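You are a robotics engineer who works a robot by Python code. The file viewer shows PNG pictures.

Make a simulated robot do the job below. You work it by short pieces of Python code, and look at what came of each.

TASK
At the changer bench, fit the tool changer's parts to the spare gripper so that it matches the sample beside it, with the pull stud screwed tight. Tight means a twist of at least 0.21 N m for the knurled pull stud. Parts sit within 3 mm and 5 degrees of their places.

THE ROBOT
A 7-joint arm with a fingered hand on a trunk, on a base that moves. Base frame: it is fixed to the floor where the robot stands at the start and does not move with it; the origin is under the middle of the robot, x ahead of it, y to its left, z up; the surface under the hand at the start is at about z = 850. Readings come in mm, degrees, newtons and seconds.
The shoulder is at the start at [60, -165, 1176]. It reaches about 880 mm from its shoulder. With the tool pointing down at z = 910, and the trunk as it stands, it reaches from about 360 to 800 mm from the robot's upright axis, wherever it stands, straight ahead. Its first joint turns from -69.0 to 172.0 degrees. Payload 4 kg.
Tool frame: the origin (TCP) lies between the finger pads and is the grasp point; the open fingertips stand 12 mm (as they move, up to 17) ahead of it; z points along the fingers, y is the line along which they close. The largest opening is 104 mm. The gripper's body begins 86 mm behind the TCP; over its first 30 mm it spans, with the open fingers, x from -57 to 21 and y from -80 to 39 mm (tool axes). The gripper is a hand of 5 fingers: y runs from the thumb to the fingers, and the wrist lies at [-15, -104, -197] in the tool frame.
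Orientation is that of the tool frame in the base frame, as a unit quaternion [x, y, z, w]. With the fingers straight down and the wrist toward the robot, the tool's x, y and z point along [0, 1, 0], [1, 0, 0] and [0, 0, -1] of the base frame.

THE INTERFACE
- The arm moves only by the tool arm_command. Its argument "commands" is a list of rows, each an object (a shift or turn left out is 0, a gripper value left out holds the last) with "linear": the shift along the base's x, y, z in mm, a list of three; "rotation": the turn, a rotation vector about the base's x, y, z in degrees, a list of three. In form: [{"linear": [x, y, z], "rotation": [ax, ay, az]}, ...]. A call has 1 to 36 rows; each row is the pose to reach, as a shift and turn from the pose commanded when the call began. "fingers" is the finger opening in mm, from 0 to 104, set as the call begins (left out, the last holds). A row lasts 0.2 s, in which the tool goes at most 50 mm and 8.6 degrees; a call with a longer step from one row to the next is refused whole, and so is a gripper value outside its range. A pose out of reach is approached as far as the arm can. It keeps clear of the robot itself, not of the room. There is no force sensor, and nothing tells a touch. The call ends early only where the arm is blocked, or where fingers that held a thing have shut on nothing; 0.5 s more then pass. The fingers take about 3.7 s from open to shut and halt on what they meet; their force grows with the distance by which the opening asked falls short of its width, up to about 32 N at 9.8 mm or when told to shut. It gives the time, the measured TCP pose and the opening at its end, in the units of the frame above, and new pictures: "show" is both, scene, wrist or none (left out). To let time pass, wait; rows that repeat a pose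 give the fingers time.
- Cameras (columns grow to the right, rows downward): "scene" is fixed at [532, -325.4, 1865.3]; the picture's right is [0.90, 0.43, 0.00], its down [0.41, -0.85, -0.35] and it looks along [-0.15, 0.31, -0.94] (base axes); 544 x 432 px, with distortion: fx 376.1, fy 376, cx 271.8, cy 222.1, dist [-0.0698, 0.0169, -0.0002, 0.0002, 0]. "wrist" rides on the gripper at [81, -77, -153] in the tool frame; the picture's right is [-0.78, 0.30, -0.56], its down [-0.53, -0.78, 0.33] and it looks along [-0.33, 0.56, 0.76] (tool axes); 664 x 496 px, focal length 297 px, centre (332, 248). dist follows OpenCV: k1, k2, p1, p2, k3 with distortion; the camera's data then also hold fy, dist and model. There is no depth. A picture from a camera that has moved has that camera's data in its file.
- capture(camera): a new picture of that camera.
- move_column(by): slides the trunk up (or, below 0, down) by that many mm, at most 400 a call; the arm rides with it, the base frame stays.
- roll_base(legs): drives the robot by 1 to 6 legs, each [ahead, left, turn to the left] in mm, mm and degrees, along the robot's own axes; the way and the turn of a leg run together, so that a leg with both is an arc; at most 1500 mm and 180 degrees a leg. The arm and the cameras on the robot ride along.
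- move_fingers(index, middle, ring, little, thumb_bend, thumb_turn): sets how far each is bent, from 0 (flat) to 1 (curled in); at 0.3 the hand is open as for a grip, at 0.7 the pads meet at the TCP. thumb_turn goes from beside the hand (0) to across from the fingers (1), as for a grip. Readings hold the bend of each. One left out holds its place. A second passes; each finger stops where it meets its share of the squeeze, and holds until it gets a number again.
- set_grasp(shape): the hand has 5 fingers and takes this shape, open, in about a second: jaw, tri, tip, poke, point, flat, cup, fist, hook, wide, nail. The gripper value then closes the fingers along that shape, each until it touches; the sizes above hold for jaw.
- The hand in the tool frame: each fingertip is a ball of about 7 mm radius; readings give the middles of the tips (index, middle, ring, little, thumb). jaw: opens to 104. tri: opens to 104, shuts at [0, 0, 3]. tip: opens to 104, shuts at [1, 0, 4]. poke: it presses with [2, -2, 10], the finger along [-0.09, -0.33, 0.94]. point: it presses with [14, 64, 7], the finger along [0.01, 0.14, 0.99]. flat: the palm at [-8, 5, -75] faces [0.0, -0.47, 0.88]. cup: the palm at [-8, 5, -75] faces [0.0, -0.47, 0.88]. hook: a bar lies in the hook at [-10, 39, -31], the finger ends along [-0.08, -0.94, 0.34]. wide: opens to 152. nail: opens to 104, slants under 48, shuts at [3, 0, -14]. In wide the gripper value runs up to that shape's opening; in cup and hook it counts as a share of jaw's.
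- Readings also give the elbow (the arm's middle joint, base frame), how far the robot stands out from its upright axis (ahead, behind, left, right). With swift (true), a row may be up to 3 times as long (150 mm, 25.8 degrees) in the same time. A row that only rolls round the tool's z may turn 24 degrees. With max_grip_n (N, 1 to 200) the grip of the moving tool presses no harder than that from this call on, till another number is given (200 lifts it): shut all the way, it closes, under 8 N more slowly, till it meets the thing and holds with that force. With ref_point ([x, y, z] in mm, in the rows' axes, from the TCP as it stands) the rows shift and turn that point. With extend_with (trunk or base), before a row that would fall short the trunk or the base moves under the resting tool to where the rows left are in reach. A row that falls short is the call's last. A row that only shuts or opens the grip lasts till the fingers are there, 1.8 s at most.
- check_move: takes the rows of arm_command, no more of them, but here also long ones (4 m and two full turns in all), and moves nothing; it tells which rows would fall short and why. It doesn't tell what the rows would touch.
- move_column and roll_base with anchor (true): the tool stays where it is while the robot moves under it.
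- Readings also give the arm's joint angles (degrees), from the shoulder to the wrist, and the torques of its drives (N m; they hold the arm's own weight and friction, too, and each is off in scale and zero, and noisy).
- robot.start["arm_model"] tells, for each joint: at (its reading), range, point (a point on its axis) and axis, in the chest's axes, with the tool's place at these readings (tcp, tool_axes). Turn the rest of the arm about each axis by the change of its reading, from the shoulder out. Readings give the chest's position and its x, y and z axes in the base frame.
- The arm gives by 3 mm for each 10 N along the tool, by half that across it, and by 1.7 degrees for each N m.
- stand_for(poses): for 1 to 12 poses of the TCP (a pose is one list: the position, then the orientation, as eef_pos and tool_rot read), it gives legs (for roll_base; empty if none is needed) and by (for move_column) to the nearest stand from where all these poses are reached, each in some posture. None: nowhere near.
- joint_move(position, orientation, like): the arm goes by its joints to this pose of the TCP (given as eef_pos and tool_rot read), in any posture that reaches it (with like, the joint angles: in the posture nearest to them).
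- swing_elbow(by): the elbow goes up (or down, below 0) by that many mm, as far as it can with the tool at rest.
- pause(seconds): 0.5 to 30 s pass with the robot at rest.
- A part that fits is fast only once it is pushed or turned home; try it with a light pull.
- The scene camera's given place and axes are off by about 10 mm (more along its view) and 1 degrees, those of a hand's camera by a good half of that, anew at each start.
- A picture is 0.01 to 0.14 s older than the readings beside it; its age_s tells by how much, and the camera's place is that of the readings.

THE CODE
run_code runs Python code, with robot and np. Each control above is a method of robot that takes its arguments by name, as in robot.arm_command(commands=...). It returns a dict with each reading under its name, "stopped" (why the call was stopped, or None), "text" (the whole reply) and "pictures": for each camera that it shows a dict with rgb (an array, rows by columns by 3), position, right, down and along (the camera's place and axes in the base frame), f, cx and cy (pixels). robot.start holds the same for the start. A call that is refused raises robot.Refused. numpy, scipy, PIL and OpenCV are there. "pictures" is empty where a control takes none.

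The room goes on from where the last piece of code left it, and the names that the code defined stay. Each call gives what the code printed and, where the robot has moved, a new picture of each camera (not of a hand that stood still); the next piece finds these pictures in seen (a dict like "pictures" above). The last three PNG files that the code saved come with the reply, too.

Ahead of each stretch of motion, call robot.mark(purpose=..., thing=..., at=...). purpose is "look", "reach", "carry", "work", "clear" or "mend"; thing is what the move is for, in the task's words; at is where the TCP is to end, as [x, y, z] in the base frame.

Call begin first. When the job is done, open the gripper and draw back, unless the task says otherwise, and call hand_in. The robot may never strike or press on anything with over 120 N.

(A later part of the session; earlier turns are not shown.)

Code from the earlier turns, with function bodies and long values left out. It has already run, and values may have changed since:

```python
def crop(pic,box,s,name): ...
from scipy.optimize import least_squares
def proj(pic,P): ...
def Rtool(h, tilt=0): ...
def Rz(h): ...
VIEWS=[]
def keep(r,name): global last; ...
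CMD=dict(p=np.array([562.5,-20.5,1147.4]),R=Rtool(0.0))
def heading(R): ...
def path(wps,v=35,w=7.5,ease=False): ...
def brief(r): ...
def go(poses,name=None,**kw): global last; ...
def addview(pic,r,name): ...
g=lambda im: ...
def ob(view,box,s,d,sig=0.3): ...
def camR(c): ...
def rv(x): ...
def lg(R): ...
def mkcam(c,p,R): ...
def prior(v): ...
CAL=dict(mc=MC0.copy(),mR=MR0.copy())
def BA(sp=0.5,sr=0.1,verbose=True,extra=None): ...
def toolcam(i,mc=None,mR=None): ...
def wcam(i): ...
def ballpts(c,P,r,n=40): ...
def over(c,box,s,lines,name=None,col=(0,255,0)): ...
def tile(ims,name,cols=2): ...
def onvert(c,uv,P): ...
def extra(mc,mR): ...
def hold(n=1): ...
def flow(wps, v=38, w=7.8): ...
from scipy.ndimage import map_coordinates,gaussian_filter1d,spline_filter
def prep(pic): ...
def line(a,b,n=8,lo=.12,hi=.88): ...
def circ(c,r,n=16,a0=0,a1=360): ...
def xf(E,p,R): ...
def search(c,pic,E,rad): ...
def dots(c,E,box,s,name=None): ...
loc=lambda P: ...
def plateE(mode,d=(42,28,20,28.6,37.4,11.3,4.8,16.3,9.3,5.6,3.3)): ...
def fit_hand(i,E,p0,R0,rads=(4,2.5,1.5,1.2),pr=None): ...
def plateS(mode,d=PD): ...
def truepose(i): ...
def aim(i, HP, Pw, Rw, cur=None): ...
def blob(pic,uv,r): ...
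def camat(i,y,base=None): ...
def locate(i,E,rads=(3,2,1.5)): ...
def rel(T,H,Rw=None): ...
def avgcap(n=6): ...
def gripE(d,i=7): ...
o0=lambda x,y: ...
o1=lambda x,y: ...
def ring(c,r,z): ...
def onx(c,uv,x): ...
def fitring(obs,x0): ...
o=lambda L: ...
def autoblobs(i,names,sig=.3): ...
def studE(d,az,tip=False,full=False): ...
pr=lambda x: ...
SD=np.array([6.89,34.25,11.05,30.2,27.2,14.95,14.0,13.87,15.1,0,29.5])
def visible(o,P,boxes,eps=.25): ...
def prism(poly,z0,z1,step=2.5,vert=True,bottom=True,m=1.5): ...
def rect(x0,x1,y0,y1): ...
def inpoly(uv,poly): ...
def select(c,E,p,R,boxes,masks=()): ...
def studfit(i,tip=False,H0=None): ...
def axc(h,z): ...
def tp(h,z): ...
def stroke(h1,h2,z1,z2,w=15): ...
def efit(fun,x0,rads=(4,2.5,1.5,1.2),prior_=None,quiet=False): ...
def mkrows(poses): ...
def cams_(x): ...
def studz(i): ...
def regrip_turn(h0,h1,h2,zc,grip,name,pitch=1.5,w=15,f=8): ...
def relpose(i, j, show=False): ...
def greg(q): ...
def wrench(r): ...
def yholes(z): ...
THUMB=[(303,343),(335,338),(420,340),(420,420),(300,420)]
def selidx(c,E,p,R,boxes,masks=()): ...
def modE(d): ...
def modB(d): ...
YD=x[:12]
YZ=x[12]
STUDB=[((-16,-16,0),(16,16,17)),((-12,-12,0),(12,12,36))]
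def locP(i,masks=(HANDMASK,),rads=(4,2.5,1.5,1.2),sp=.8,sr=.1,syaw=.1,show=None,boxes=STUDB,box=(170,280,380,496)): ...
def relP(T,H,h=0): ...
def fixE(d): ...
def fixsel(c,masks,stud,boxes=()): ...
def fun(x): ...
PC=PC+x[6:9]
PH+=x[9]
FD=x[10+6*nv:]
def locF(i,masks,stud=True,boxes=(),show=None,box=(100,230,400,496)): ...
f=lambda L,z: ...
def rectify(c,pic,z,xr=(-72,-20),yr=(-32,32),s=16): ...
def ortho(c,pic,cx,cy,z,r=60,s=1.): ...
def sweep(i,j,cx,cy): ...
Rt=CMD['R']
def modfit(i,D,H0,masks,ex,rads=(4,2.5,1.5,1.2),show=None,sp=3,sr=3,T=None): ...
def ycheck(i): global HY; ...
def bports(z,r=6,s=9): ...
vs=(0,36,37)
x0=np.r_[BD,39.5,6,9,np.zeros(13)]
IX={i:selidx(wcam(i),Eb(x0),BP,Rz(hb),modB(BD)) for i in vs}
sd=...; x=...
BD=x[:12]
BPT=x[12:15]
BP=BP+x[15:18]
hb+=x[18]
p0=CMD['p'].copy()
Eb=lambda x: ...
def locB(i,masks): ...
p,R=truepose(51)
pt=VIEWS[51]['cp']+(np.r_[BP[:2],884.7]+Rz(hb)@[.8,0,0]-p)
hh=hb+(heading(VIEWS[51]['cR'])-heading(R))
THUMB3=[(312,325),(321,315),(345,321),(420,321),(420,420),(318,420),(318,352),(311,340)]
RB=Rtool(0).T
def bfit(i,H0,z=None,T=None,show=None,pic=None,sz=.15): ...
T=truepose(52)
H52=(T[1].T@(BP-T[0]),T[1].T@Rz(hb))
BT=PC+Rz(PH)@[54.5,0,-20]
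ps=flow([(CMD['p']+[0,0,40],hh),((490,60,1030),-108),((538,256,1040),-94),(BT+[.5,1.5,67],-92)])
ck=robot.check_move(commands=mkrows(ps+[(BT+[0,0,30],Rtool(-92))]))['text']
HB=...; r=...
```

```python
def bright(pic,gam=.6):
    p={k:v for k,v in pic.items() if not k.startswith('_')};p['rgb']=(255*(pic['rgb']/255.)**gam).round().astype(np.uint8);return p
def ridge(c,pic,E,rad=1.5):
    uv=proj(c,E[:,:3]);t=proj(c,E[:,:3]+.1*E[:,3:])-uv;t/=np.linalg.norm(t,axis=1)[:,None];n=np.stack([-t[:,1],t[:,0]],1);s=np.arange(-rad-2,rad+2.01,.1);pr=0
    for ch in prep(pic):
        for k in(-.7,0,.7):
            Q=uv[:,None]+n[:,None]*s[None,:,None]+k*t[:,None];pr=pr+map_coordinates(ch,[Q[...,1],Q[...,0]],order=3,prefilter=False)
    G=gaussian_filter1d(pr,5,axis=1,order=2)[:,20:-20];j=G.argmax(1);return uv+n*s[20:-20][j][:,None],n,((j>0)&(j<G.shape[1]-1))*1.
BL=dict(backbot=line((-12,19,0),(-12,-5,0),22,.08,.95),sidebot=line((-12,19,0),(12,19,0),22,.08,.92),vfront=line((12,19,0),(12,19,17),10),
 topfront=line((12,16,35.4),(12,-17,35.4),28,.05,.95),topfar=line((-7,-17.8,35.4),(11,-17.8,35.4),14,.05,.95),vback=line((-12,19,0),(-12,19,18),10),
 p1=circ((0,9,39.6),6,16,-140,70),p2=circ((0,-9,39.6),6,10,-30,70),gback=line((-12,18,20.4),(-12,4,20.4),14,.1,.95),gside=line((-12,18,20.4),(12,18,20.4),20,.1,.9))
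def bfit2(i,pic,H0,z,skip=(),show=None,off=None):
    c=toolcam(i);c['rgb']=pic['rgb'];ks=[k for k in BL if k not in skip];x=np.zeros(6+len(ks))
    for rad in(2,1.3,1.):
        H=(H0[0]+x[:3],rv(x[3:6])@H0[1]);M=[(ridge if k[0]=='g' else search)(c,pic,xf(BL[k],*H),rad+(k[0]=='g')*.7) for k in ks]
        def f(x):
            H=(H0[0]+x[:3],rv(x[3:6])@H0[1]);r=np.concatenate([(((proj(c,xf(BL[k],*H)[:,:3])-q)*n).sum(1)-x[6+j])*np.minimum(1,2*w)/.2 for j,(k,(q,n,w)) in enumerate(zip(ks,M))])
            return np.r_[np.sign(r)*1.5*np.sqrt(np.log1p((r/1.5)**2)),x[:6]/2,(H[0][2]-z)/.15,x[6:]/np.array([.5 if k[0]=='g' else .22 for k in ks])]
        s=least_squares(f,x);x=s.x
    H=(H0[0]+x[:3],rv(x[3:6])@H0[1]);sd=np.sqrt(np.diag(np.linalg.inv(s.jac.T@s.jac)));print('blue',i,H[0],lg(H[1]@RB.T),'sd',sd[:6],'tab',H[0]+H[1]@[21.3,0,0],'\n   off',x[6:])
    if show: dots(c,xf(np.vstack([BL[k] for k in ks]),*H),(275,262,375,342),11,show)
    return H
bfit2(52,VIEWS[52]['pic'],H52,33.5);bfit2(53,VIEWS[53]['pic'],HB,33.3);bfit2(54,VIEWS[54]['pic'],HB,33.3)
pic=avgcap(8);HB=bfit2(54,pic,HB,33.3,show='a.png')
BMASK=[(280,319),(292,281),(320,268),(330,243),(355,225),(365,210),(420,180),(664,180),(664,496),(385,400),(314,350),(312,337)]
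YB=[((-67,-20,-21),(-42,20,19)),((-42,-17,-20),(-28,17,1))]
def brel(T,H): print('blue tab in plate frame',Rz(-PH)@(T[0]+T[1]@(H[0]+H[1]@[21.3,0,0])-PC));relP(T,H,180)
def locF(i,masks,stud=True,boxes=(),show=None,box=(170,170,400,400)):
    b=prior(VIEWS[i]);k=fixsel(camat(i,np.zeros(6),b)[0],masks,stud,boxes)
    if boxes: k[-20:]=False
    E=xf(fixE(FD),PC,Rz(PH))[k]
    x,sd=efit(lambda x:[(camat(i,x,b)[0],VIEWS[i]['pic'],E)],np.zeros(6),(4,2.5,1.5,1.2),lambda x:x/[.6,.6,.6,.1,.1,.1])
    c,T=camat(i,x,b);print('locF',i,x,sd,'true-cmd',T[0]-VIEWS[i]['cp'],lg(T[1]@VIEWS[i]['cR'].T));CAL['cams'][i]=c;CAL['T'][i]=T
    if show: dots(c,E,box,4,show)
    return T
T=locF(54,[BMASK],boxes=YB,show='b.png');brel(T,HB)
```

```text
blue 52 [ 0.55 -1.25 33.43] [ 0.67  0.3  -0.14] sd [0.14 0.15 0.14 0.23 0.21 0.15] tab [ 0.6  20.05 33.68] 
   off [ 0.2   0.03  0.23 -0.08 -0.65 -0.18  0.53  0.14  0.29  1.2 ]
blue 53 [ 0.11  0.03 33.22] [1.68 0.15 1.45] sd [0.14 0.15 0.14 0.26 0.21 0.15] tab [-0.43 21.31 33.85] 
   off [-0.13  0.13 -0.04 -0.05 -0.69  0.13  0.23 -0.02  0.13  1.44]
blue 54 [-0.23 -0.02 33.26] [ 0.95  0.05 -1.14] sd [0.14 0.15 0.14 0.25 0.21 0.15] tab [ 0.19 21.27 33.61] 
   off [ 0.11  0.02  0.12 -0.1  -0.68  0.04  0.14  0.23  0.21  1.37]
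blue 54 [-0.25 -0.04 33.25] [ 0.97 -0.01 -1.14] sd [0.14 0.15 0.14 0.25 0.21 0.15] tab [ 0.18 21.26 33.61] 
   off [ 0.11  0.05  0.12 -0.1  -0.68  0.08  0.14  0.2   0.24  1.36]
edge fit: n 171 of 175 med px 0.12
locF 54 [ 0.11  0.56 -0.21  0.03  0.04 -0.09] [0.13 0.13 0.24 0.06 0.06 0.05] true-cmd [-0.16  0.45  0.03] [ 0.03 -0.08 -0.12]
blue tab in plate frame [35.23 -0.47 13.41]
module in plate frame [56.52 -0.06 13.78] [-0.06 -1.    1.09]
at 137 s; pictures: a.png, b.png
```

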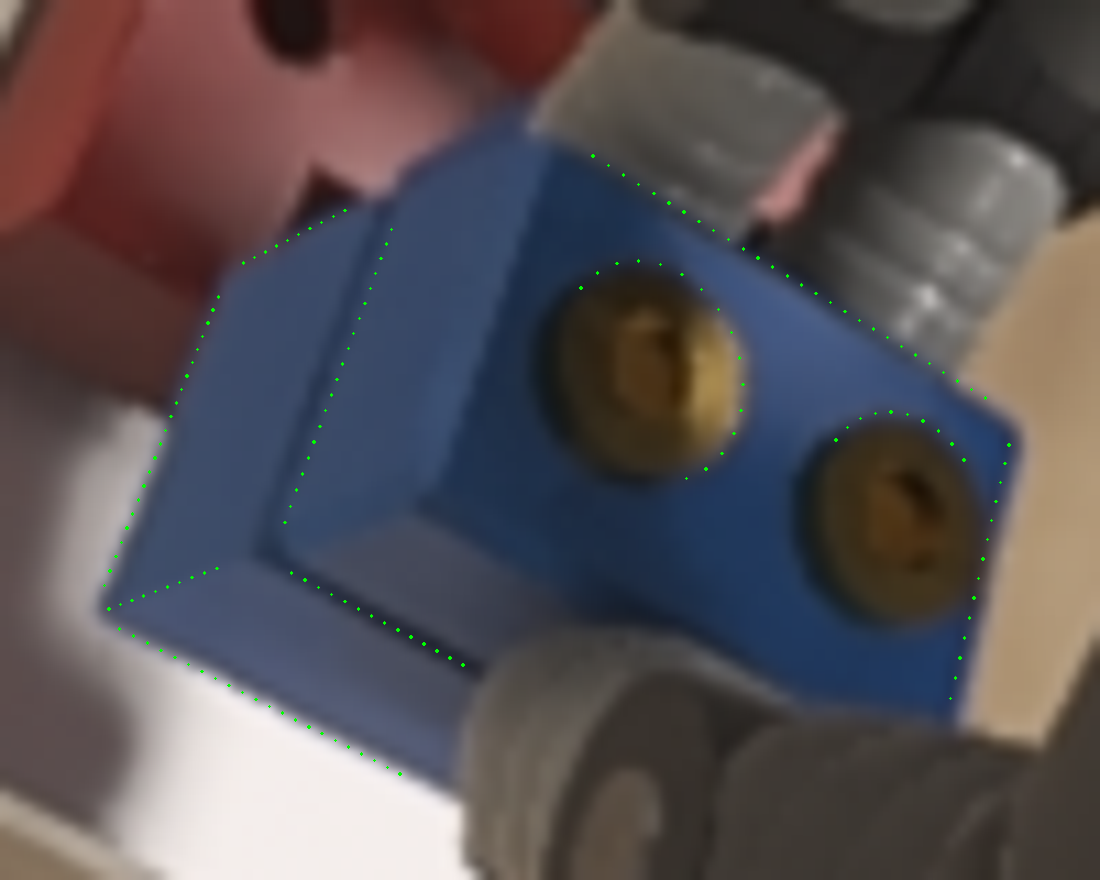

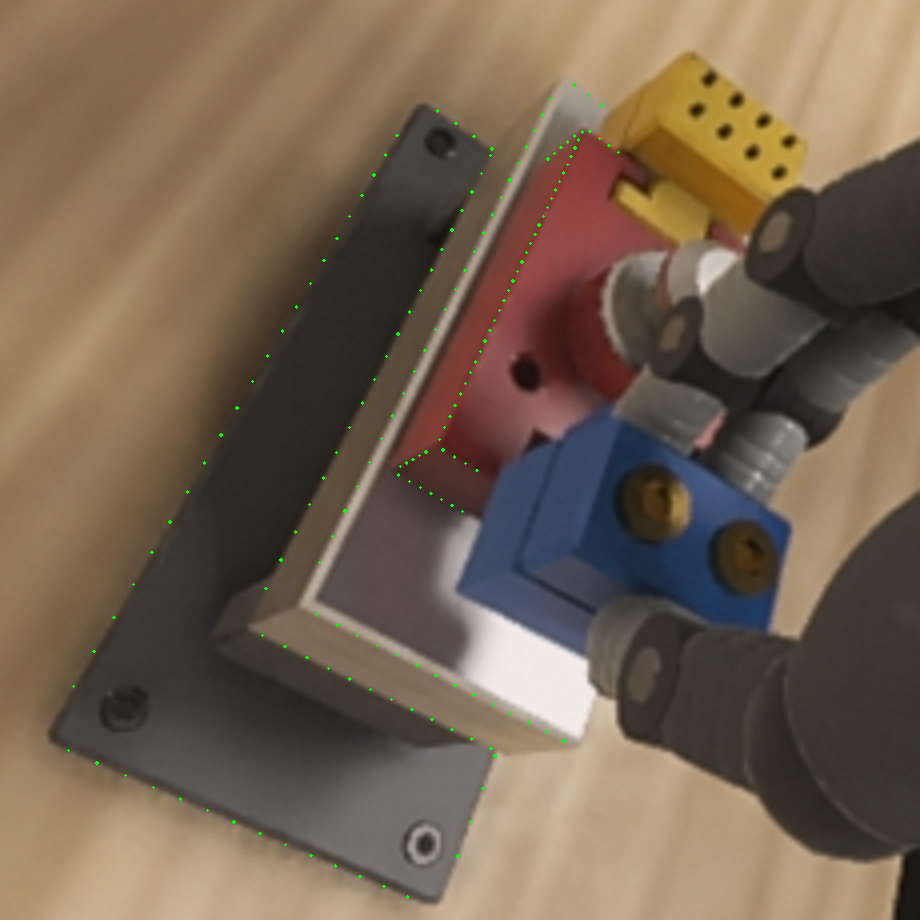

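```python
def debias(H): return (H[0]+[0,.1,0],rv([-.3,-.15,-.15])@H[1])
pt,Rt=aim(54,debias(HB),PC+Rz(PH)@[54.55,0,5.2],Rz(PH+180));print(pt)
r=go([(pt+[0,.5,4],Rt),(pt+[0,0,1.2],Rt),(pt,Rt)],'blue at mouth')
def bcheck(i,skip=()):
    global HB
    T=locF(i,[BMASK],boxes=YB);HB=bfit2(i,VIEWS[i]['pic'],HB,33.3,skip);brel(T,debias(HB));print(wrench(VIEWS[i]['r']))
    crop(VIEWS[i]['pic'],(255,235,385,355),8,'a.png')
bcheck(55)
```

```text
[546.46 274.05 993.5 ]
t 137.6 stop None pos [545.6 275.4 993.6] h -93.09 z [-0.0023, -0.0099, -0.9999] open 18.2 
 cmd [546.46 274.05 993.5 ] q [ 104.5   -7.1 -104.6   77.8  -76.1  115.1   -6.2] 
 tq [15.97  2.16  4.25 -2.39 -0.18  0.89 -0.27] elbow [ 466.1   75.3 1253.6] chest [  84.3  178.2 1176.8] 
 tips [[8.6, 16.3, 4.3], [-9.0, 16.8, 3.7], [-25.8, -4.3, -64.9], [-36.6, -5.7, -70.1], [-0.6, -16.4, 2.8]] bend [0.62 0.62 1.   1.   0.64 1.  ]
view 55 blue at mouth
edge fit: n 168 of 173 med px 0.11
locF 55 [-0.36 -0.59  0.07 -0.02  0.06 -0.04] [0.12 0.12 0.24 0.06 0.06 0.05] true-cmd [-0.88  0.53  0.49] [0.08 0.26 0.14]
blue 55 [-0.18 -0.12 33.18] [ 1.18  0.11 -1.17] sd [0.14 0.15 0.14 0.24 0.21 0.15] tab [ 0.26 21.17 33.62] 
   off [-0.11  0.16  0.21 -0.17 -0.73  0.07  0.21  0.13  0.19  1.41]
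blue tab in plate frame [33.41  0.73  5.63]
module in plate frame [54.7   0.84  5.73] [ 0.21 -0.25  0.3 ]
(array([ 0.05, -0.22, -0.75, -0.02, -0.01,  0.02]), np.float64(0.07605826764678601))
at 138 s; pictures: scene, wrist, a.png
```

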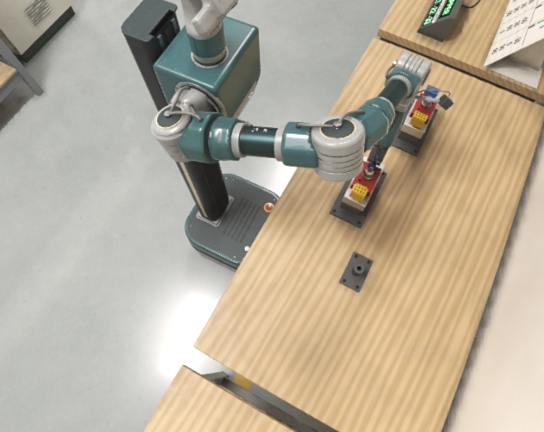

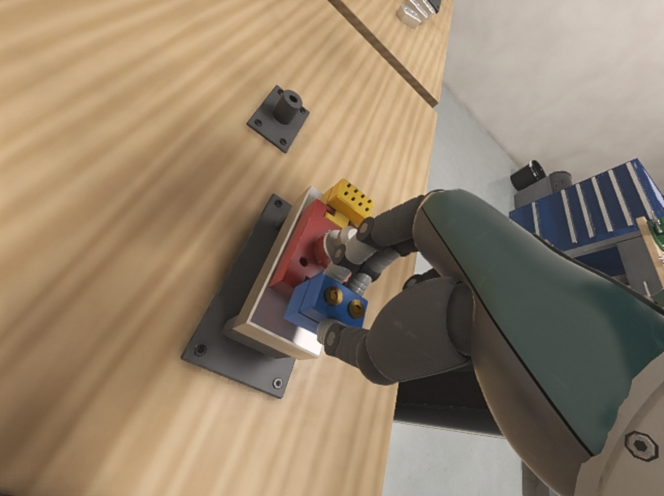

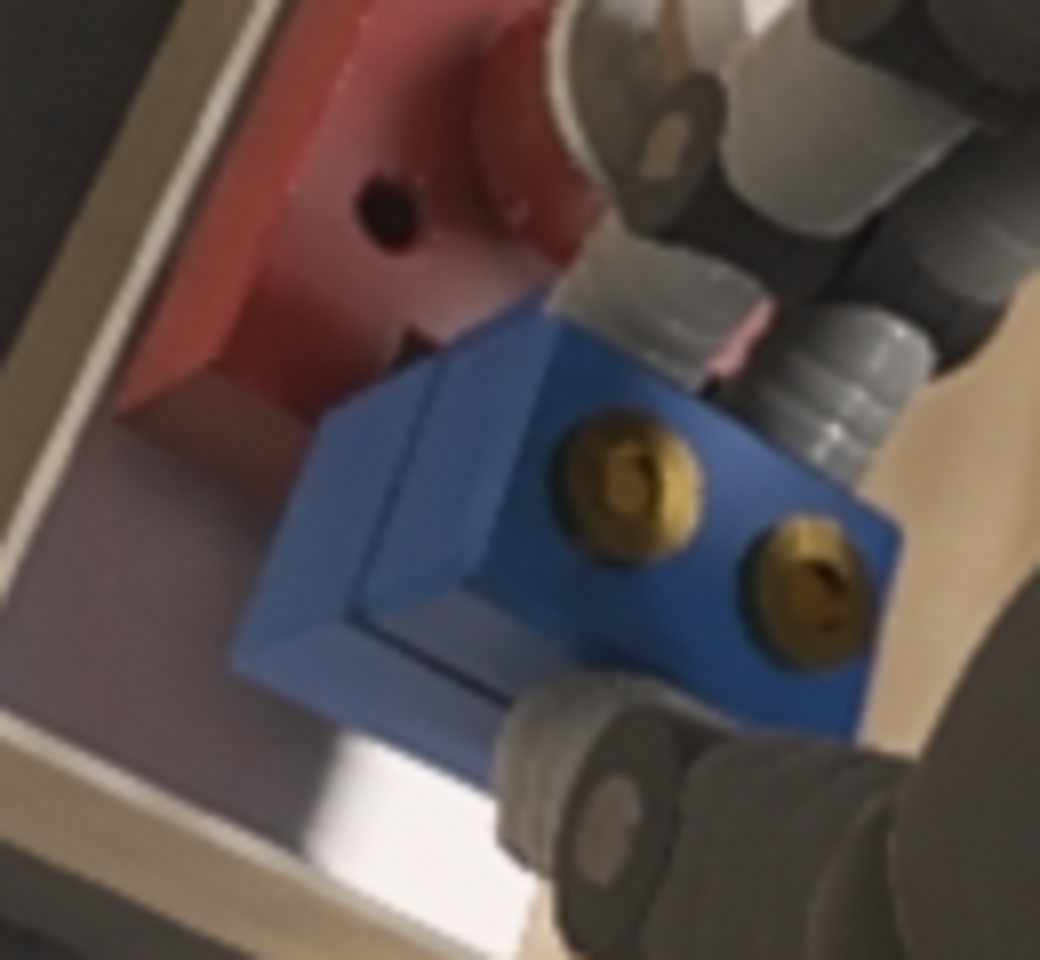

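```python
pt,Rt=aim(55,debias(HB),PC+Rz(PH)@[54.45,0,3.5],Rz(PH+180));print(pt)
r=go([(pt+[0,0,.8],Rt),(pt,Rt)],'blue at rim');bcheck(56)
```

```text
[547.17 273.91 991.27]
t 138.3 stop None pos [546.5 275.6 991.1] h -93.67 z [0.0056, -0.0142, -0.9999] open 18.2 
 cmd [547.17 273.91 991.27] q [ 104.3   -7.3 -104.9   77.6  -76.3  114.9   -5.5] 
 tq [16.36  1.99  4.72 -2.1  -0.26  0.87 -0.24] elbow [ 464.1   79.  1253.9] chest [  84.3  178.3 1176.8] 
 tips [[7.7, 16.6, 4.5], [-9.0, 16.8, 3.7], [-25.8, -4.3, -64.9], [-36.6, -5.7, -70.1], [0.1, -15.9, 3.2]] bend [0.62 0.62 1.   1.   0.64 1.  ]
view 56 blue at rim
edge fit: n 168 of 171 med px 0.10
locF 56 [ 0.33 -0.21  0.09  0.02  0.02 -0.  ] [0.12 0.12 0.24 0.05 0.06 0.05] true-cmd [-0.23  0.6   0.04] [ 0.09 -0.11 -0.12]
blue 56 [-0.13 -0.23 33.18] [ 1.27  0.07 -0.37] sd [0.14 0.15 0.14 0.25 0.2  0.15] tab [ 0.01 21.06 33.65] 
   off [-0.1   0.14  0.25 -0.22 -0.8   0.07  0.23  0.21  0.19  1.41]
blue tab in plate frame [33.37 -0.51  3.02]
module in plate frame [54.67 -0.91  3.06] [-0.34 -0.11 -1.06]
(array([ 0.09,  0.46,  0.25, -0.03, -0.02,  0.01]), np.float64(0.07622206785433837))
at 138 s; pictures: scene, wrist, a.png
```

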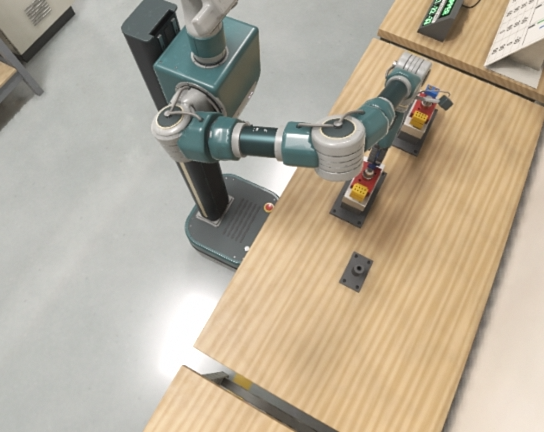

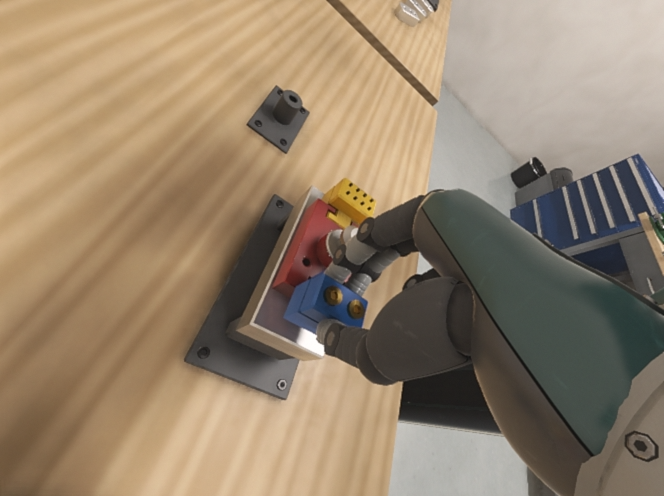

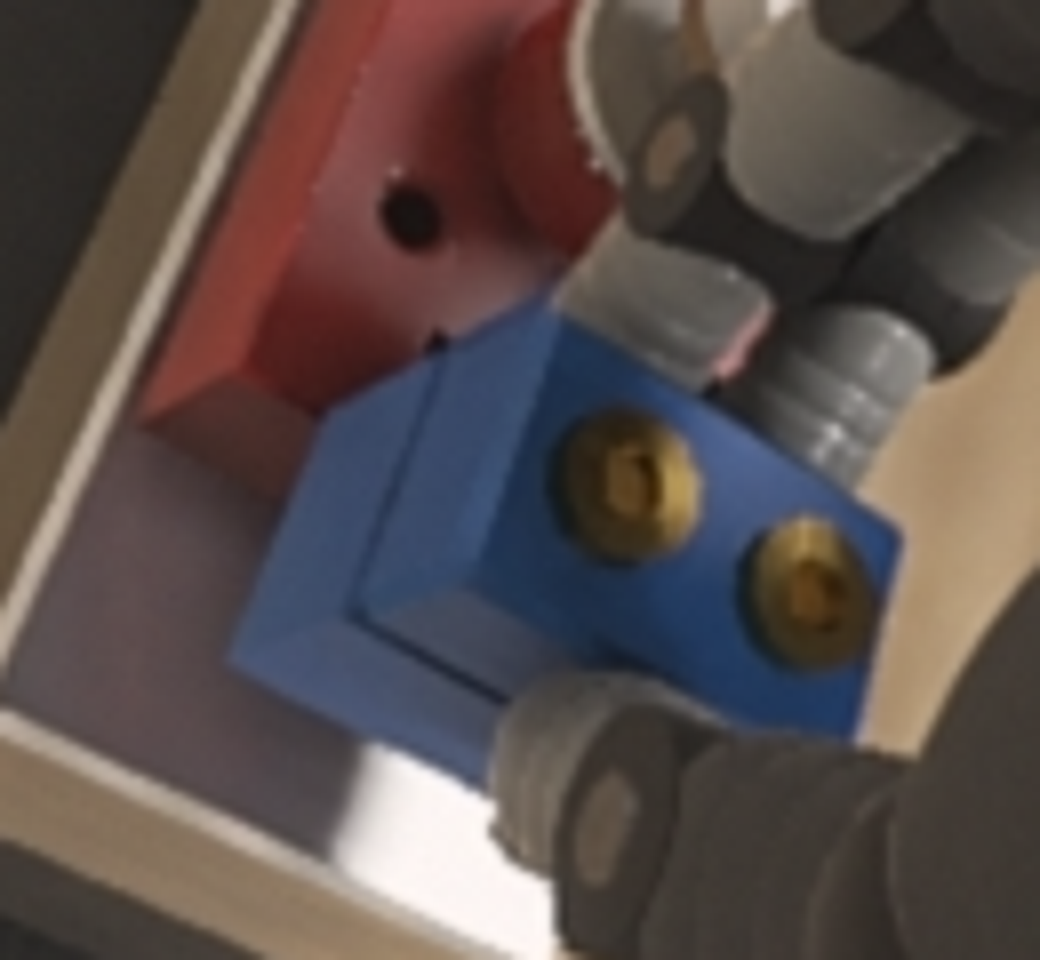

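```python
pt,Rt=aim(56,debias(HB),PC+Rz(PH)@[54.5,-.25,3.2],Rz(PH+180-.25));print(pt)
r=go([(pt,Rt),(pt+[0,0,-.4],Rt),(pt+[0,0,-1.5],Rt),(pt+[0,0,-2.7],Rt)],'blue touch');bcheck(57)
```

```text
[546.7  273.83 991.41]
t 139.4 stop None pos [546.1 274.9 989.4] h -92.64 z [0.0036, -0.0181, -0.9998] open 18.2 
 cmd [546.7  273.83 988.71] q [ 104.    -7.4 -105.1   77.7  -76.7  114.8   -6.3] 
 tq [16.05  1.64  4.19 -2.65 -0.13  0.85 -0.21] elbow [ 465.7   76.5 1250.6] chest [  84.4  178.2 1176.8] 
 tips [[7.7, 16.6, 4.5], [-9.0, 16.8, 3.7], [-25.8, -4.3, -64.9], [-36.6, -5.7, -70.1], [0.1, -15.9, 3.2]] bend [0.62 0.62 1.   1.   0.64 1.  ]
view 57 blue touch
edge fit: n 167 of 171 med px 0.10
locF 57 [-0.34 -0.28 -0.03  0.    0.12 -0.1 ] [0.12 0.12 0.24 0.05 0.06 0.05] true-cmd [-0.22  0.82 -0.  ] [ 0.07 -0.1  -0.04]
blue 57 [-0.08 -0.11 33.14] [ 1.01  0.22 -0.44] sd [0.14 0.15 0.14 0.24 0.2  0.14] tab [ 0.08 21.19 33.52] 
   off [-0.14  0.2   0.28 -0.24 -0.79  0.02  0.21  0.08  0.16  1.5 ]
blue tab in plate frame [33.29 -0.26  0.59]
module in plate frame [54.59 -0.3   0.49] [-0.15  0.27 -0.11]
(array([-0.09,  0.29, -0.61, -0.03, -0.01, -0.07]), np.float64(0.07640915577852168))
at 139 s; pictures: scene, wrist, a.png
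```

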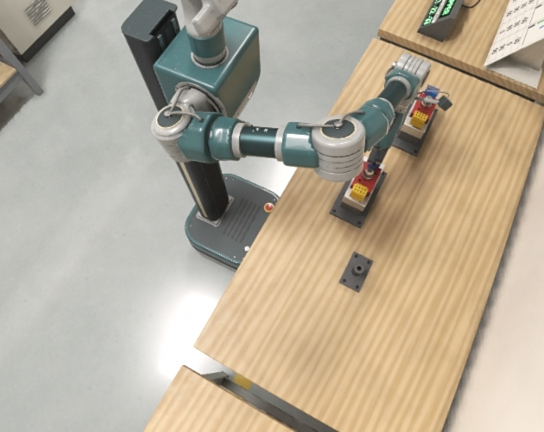

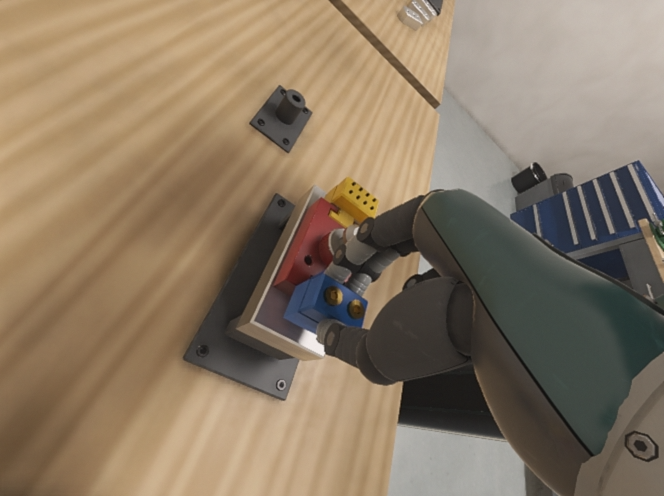

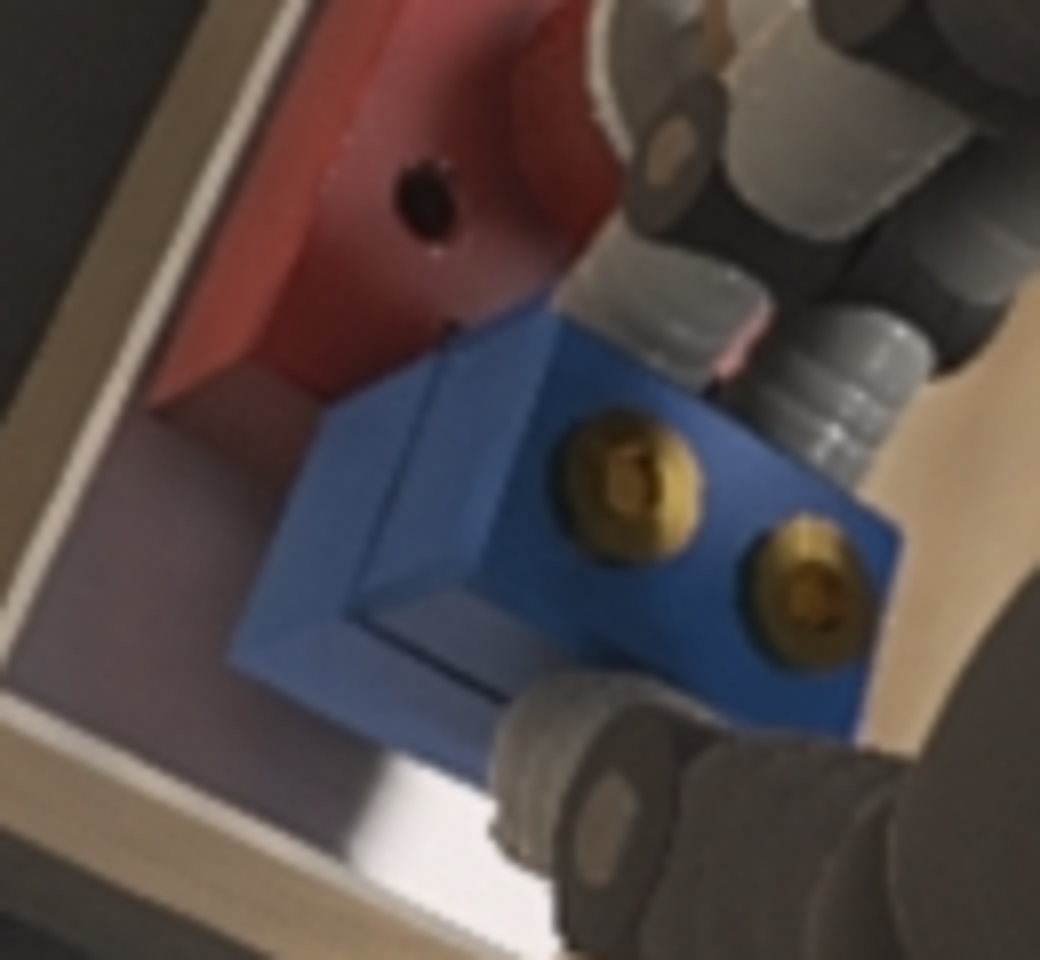

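```python
p0=CMD['p']+Rz(PH)@[0,.15,0];Rt=CMD['R']
r=go([(np.r_[p0[:2],z],Rt) for z in(986.5,983.5)]);w=wrench(r)[0];print(w)
if w[2]>-5 and r['eef_pos'][2]<986:
    r=go([(np.r_[p0[:2],z],Rt) for z in(980.5,977,973.5,970.5,968,966,964.8)],'blue home');bcheck(58,('vfront',))
```

```text
t 140.2 stop None pos [546.  275.3 983.6] h -92.64 z [0.0036, -0.0161, -0.9999] open 18.2 
 cmd [546.55 273.83 983.5 ] q [ 102.9   -7.2 -104.7   78.   -77.7  114.9   -5.8] 
 tq [15.63  2.74  4.94 -1.63 -0.09  0.95 -0.24] elbow [ 465.8   75.2 1246.3] chest [  83.7  179.4 1175.5] 
 tips [[7.7, 16.6, 4.5], [-9.0, 16.8, 3.7], [-25.8, -4.3, -64.9], [-36.6, -5.7, -70.1], [0.1, -15.9, 3.2]] bend [0.62 0.62 1.   1.   0.64 1.  ]
[-0.48 -0.49 -0.59 -0.   -0.01 -0.03]
t 141.7 stop None pos [544.4 274.8 968.3] h -92.75 z [0.0036, -0.0181, -0.9998] open 18.5 
 cmd [546.55 273.83 964.8 ] q [ 100.2   -7.2 -104.3   77.7  -80.2  115.1   -5.3] 
 tq [12.78  0.67  3.   -0.96  0.14  0.01 -0.39] elbow [ 469.7   75.6 1233.4] chest [  82.7  177.2 1175.8] 
 tips [[7.7, 16.6, 4.5], [-9.0, 16.8, 3.7], [-25.8, -4.3, -64.9], [-36.6, -5.7, -70.1], [0.1, -15.9, 3.2]] bend [0.62 0.62 1.   1.   0.64 1.  ]
view 58 blue home
edge fit: n 158 of 163 med px 0.10
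locF 58 [ 0.51  0.08 -0.35  0.02  0.06 -0.04] [0.1  0.1  0.2  0.05 0.06 0.05] true-cmd [-0.53  0.85  3.48] [ 0.04 -0.22 -0.08]
blue 58 [-0.32 -0.12 33.18] [ 1.36  0.23 -0.4 ] sd [0.16 0.15 0.14 0.25 0.22 0.16] tab [-0.17 21.18 33.69] 
   off [-0.04  0.24 -0.25 -0.74  0.16  0.13  0.01  0.07  1.58]
blue tab in plate frame [ 33.29   0.41 -20.  ]
module in plate frame [ 54.59   0.34 -19.98] [-0.27 -0.04 -0.19]
(array([-0.72,  0.24, -8.52, -0.03, -0.02,  0.06]), np.float64(0.07641899083063415))
at 142 s; pictures: scene, wrist, a.png
```

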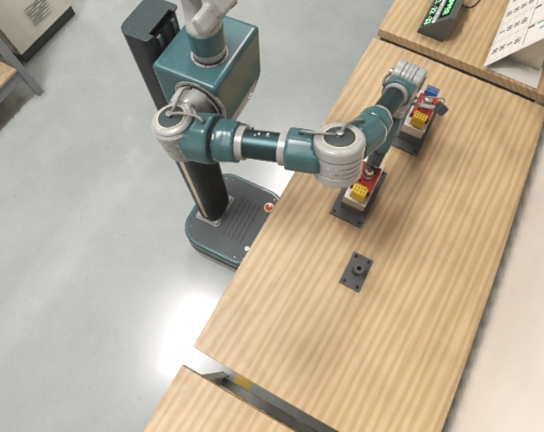

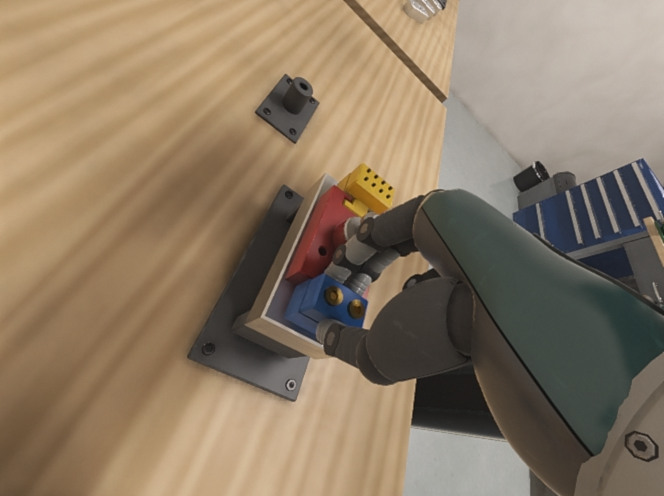

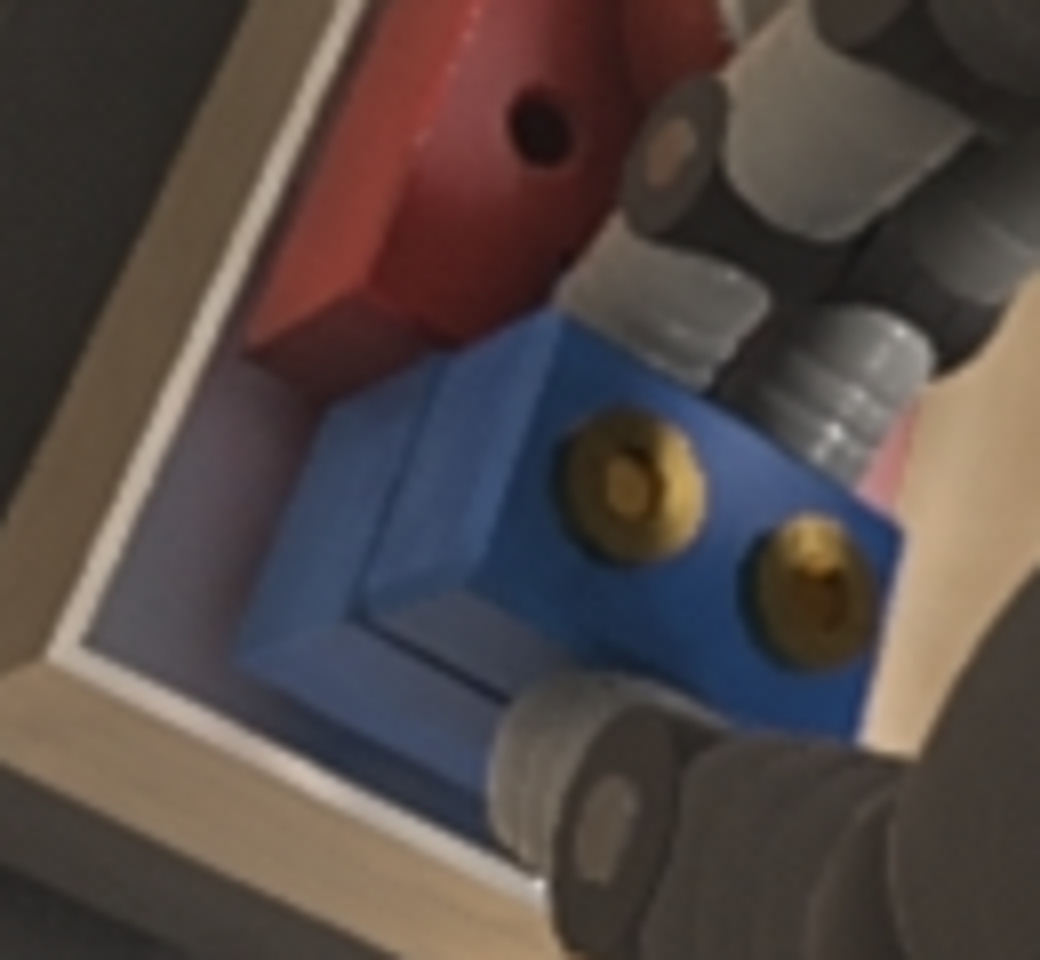

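```python
robot.mark(purpose='clear',thing='blue module',at=[470,60,1120])
p0=CMD['p'].copy()
r=go([(np.r_[p0[:2],z],Rt) for z in(967,968.3,968.3,968.3)],fingers=30)
if r['opening']>27:
    ps=flow([((546.6,275,1015),-92.6),((530,230,1075),-70),((470,60,1120),0)])
    print(np.array([p for p,R in ps[:5]]));ck=robot.check_move(commands=mkrows(ps))['text'];print(ck)
    if ck.startswith('every'):
        r=go([(np.array([546.6,274.3,980.]),Rt),(np.array([546.6,275,1000.]),Rt),(np.array([546.6,275,1020.]),Rt)],'blue left')
        r=go(flow([((532,235,1075),-72),((470,60,1120),0)]),'final',fingers=104)
        crop(VIEWS[-1]['pic'],(60,110,230,280),6,'a.png')
        sc=robot.capture(camera='scene')['pictures']['scene'];crop(sc,(320,70,460,240),7,'b.png')
```

```text
t 142.9 stop None pos [543.6 277.9 968.8] h -92.87 z [0.0015, -0.018, -0.9998] open 29.7 
 cmd [546.55 273.83 968.3 ] q [ 100.2   -7.4 -104.3   77.6  -80.1  115.1   -5.2] 
 tq [15.61  2.64  3.56 -1.7  -0.34  1.27 -0.21] elbow [ 469.    76.4 1229.2] chest [  82.8  178.4 1175.8] 
 tips [[7.1, 23.2, 3.5], [-8.6, 21.9, 2.8], [-25.8, -4.3, -64.9], [-36.6, -5.7, -70.1], [0.5, -21.6, 3.4]] bend [0.57 0.59 1.   1.   0.6  1.  ]
[[ 546.57  274.41  979.12]
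 [ 546.6   274.98 1004.41]
 [ 544.08  268.23 1038.4 ]
 [ 538.7   253.7  1057.04]
 [ 533.19  238.75 1069.56]]
every row is in reach
fingertips at the last pose, as now bent (base frame): [[492.0, 69.0, 1116.0], [491.0, 52.0, 1117.0], [465.0, 35.0, 1185.0], [463.0, 24.0, 1190.0], [447.0, 61.0, 1117.0]]
t 144.0 stop None pos [ 545.5  274.3 1020.7] h -92.87 z [0.0016, -0.014, -0.9999] open 30.7 
 cmd [ 546.6  275.  1020. ] q [ 108.7   -7.5 -105.4   77.3  -72.8  115.2   -7.9] 
 tq [15.42  2.51  4.38 -2.79 -0.26  0.95 -0.28] elbow [ 460.6   75.5 1278.9] chest [  83.   178.1 1177.4] 
 tips [[7.8, 21.2, 3.9], [-9.4, 23.1, 4.0], [-25.2, -7.2, -59.7], [-36.9, -8.2, -63.7], [-1.1, -24.1, 2.9]] bend [0.59 0.58 0.97 0.98 0.59 1.  ]
view 59 blue left
t 147.3 stop None pos [ 468.2   59.8 1119.4] h -0.00 z [0.0014, 0.0042, -1.0] open 97.7 
 cmd [ 470.   60. 1120.] q [ 131.9   58.1 -100.2  139.7  -93.1   84.   -98.3] 
 tq [ 9.55 -3.81  3.97 -3.69 -0.76  0.02 -0.25] elbow [ 287.7 -265.5 1308. ] chest [  81.9  174.9 1176.7] 
 tips [[9.0, 58.8, 2.8], [-9.2, 59.0, 3.7], [-25.6, -7.8, -55.8], [-36.2, -7.9, -62.3], [-0.1, -59.0, 0.9]] bend [0.3  0.3  0.95 0.96 0.35 0.98]
view 60 final
at 149 s; pictures: scene, wrist, a.png, b.png
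```

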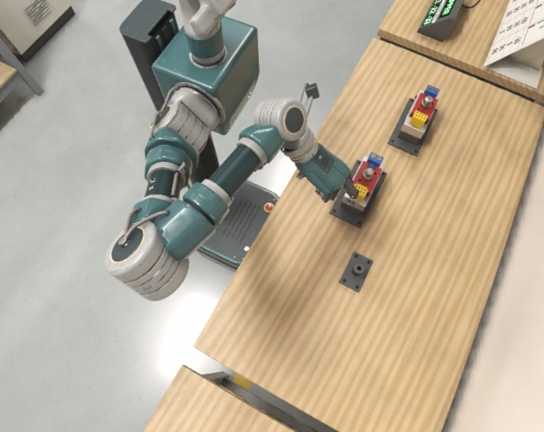

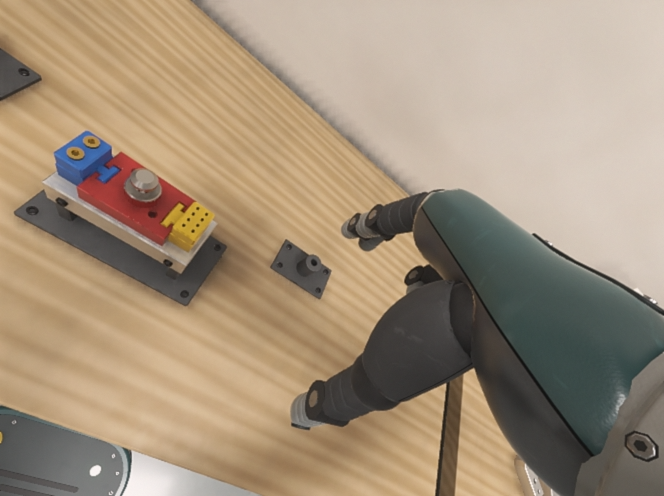

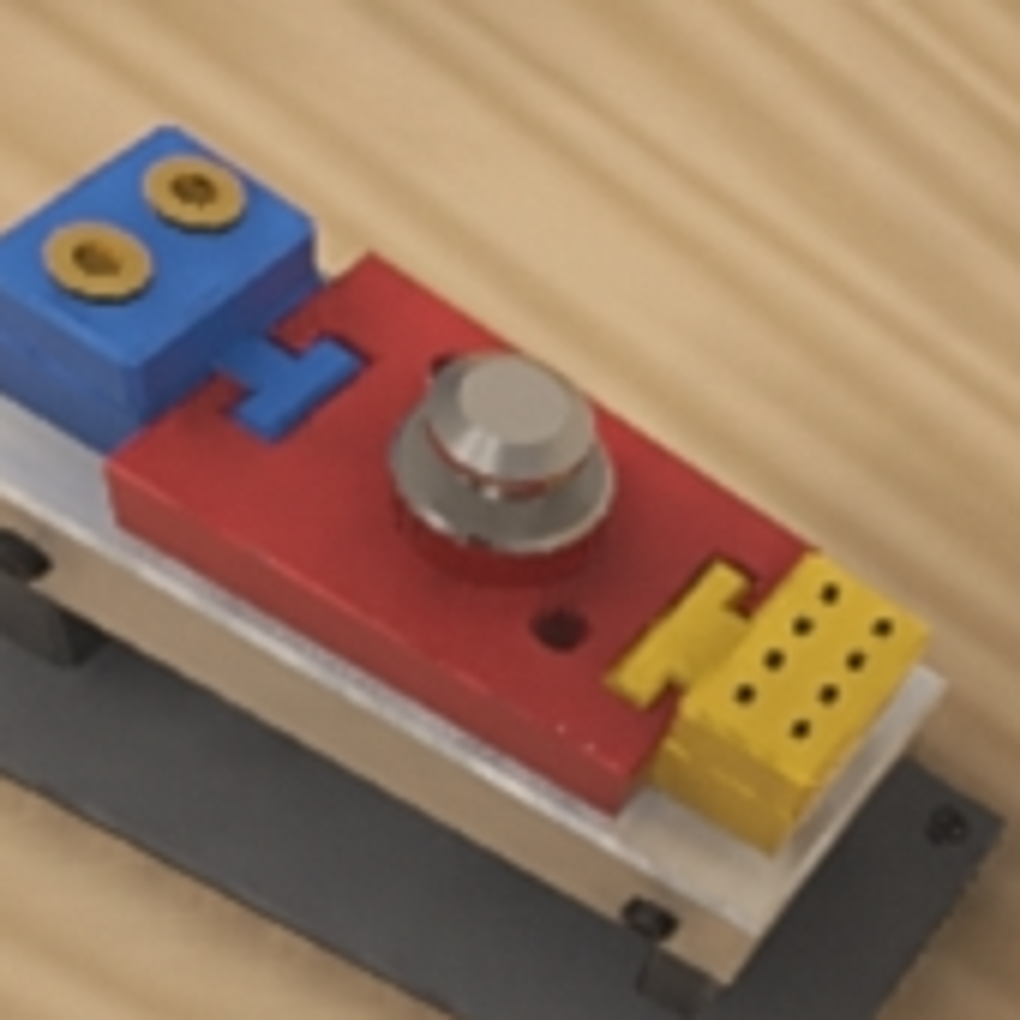

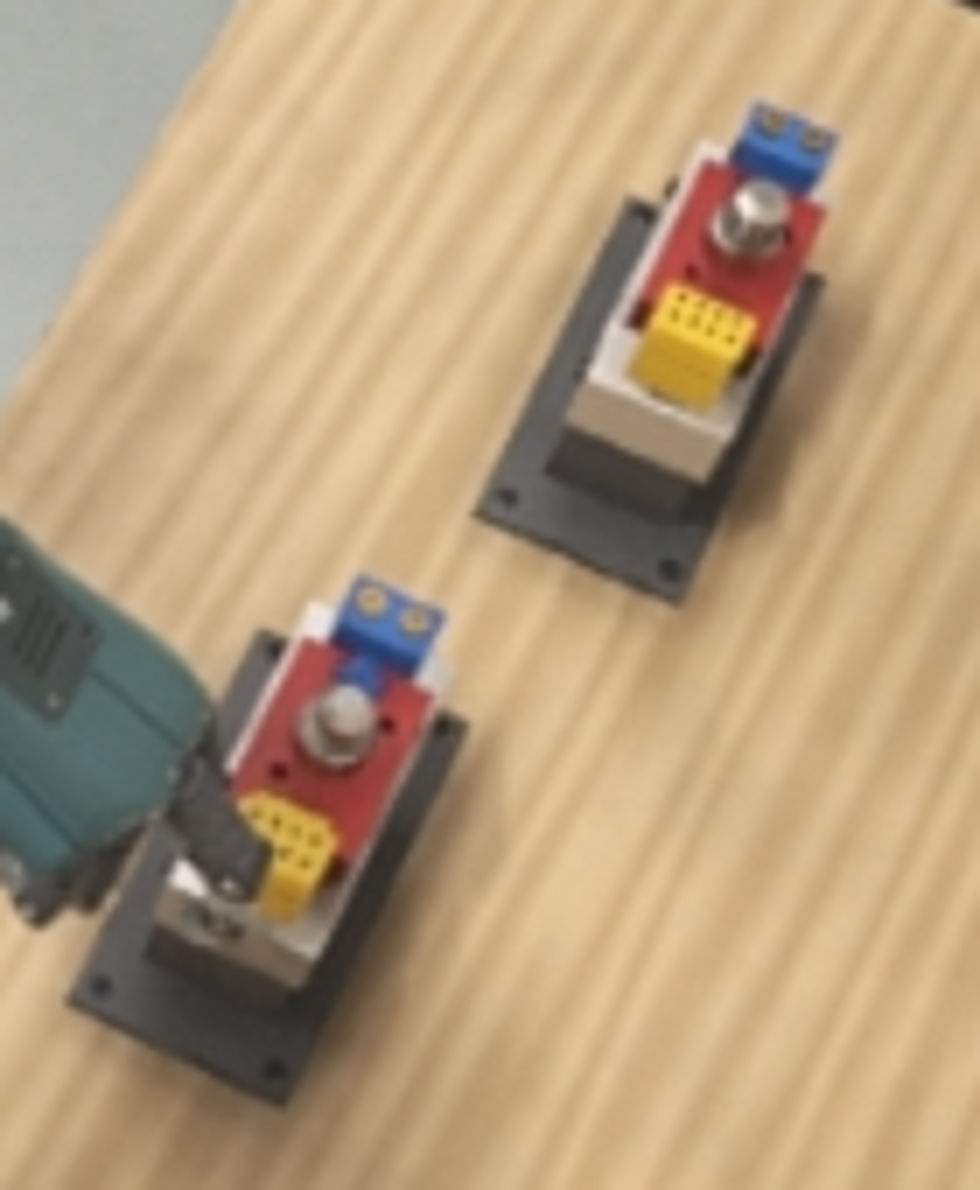

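```python
MB=YB+[((42,-20,-21),(67,20,21)),((28,-12,-20),(42,12,1))]
T=locF(60,[],boxes=MB);c=wcam(60);NEAR=();allE=[]
for n,D,ex,p,h in[('yellow',YD,yholes(YZ),(-54.5,0,-20),0),('blue',BD,bports(*BPT),(54.5,0,-20),180)]:
    P=PC+Rz(PH)@p;R=Rz(PH+h);E=np.vstack([modE(D),ex]);k=selidx(c,E,P,R,modB(D))&visible(Rz(-PH)@(c['position']-PC),(xf(E,P,R)[:,:3]-PC)@Rz(PH),[((-42.6,-28,-22),(42.6,28,2.2))]);E=E[k]
    x,sd=efit(lambda x:[(c,VIEWS[60]['pic'],xf(E,P+x[:3],rv(x[3:])@R))],np.zeros(6),(2,1.2),lambda x:x/1.5);print(n,'offset mm/deg',x);allE.append(xf(E,P,R))
d=c['position']-PC;allE.append(xf(studE(SD,np.degrees(np.arctan2(d[1],d[0])),full=True),PC+[0,0,2.2],np.eye(3)))
dots(c,np.vstack(allE),(35,120,230,285),6,'a.png');print('plate vs gripper (x,y,yaw)',FD[8:11])
```

```text
edge fit: n 218 of 228 med px 0.20
locF 60 [ 0.43 -0.38  0.57  0.12  0.04 -0.03] [0.28 0.26 0.3  0.06 0.06 0.06] true-cmd [-1.32  0.07  1.26] [ 0.37 -0.09 -0.01]
edge fit: n 153 of 166 med px 0.22
yellow offset mm/deg [-0.68  0.63  1.5   0.44 -0.66  0.58]
edge fit: n 97 of 105 med px 0.13
blue offset mm/deg [-0.27  0.71  0.26 -0.26 -0.05 -0.08]
plate vs gripper (x,y,yaw) [ 0.09  0.07 -0.01]
at 149 s; pictures: a.png
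```

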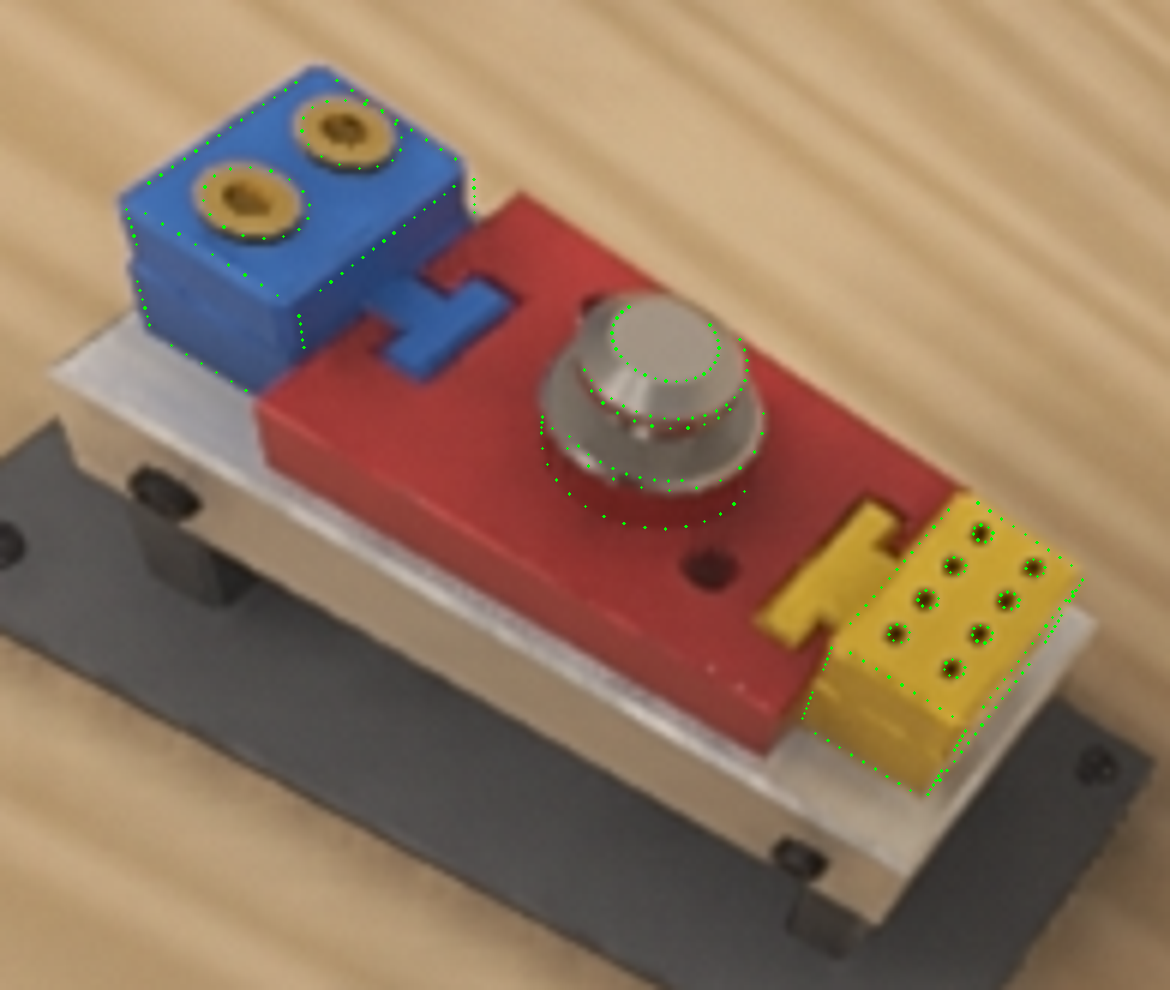

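Request:
hand_in()

```text
Handed in.
```

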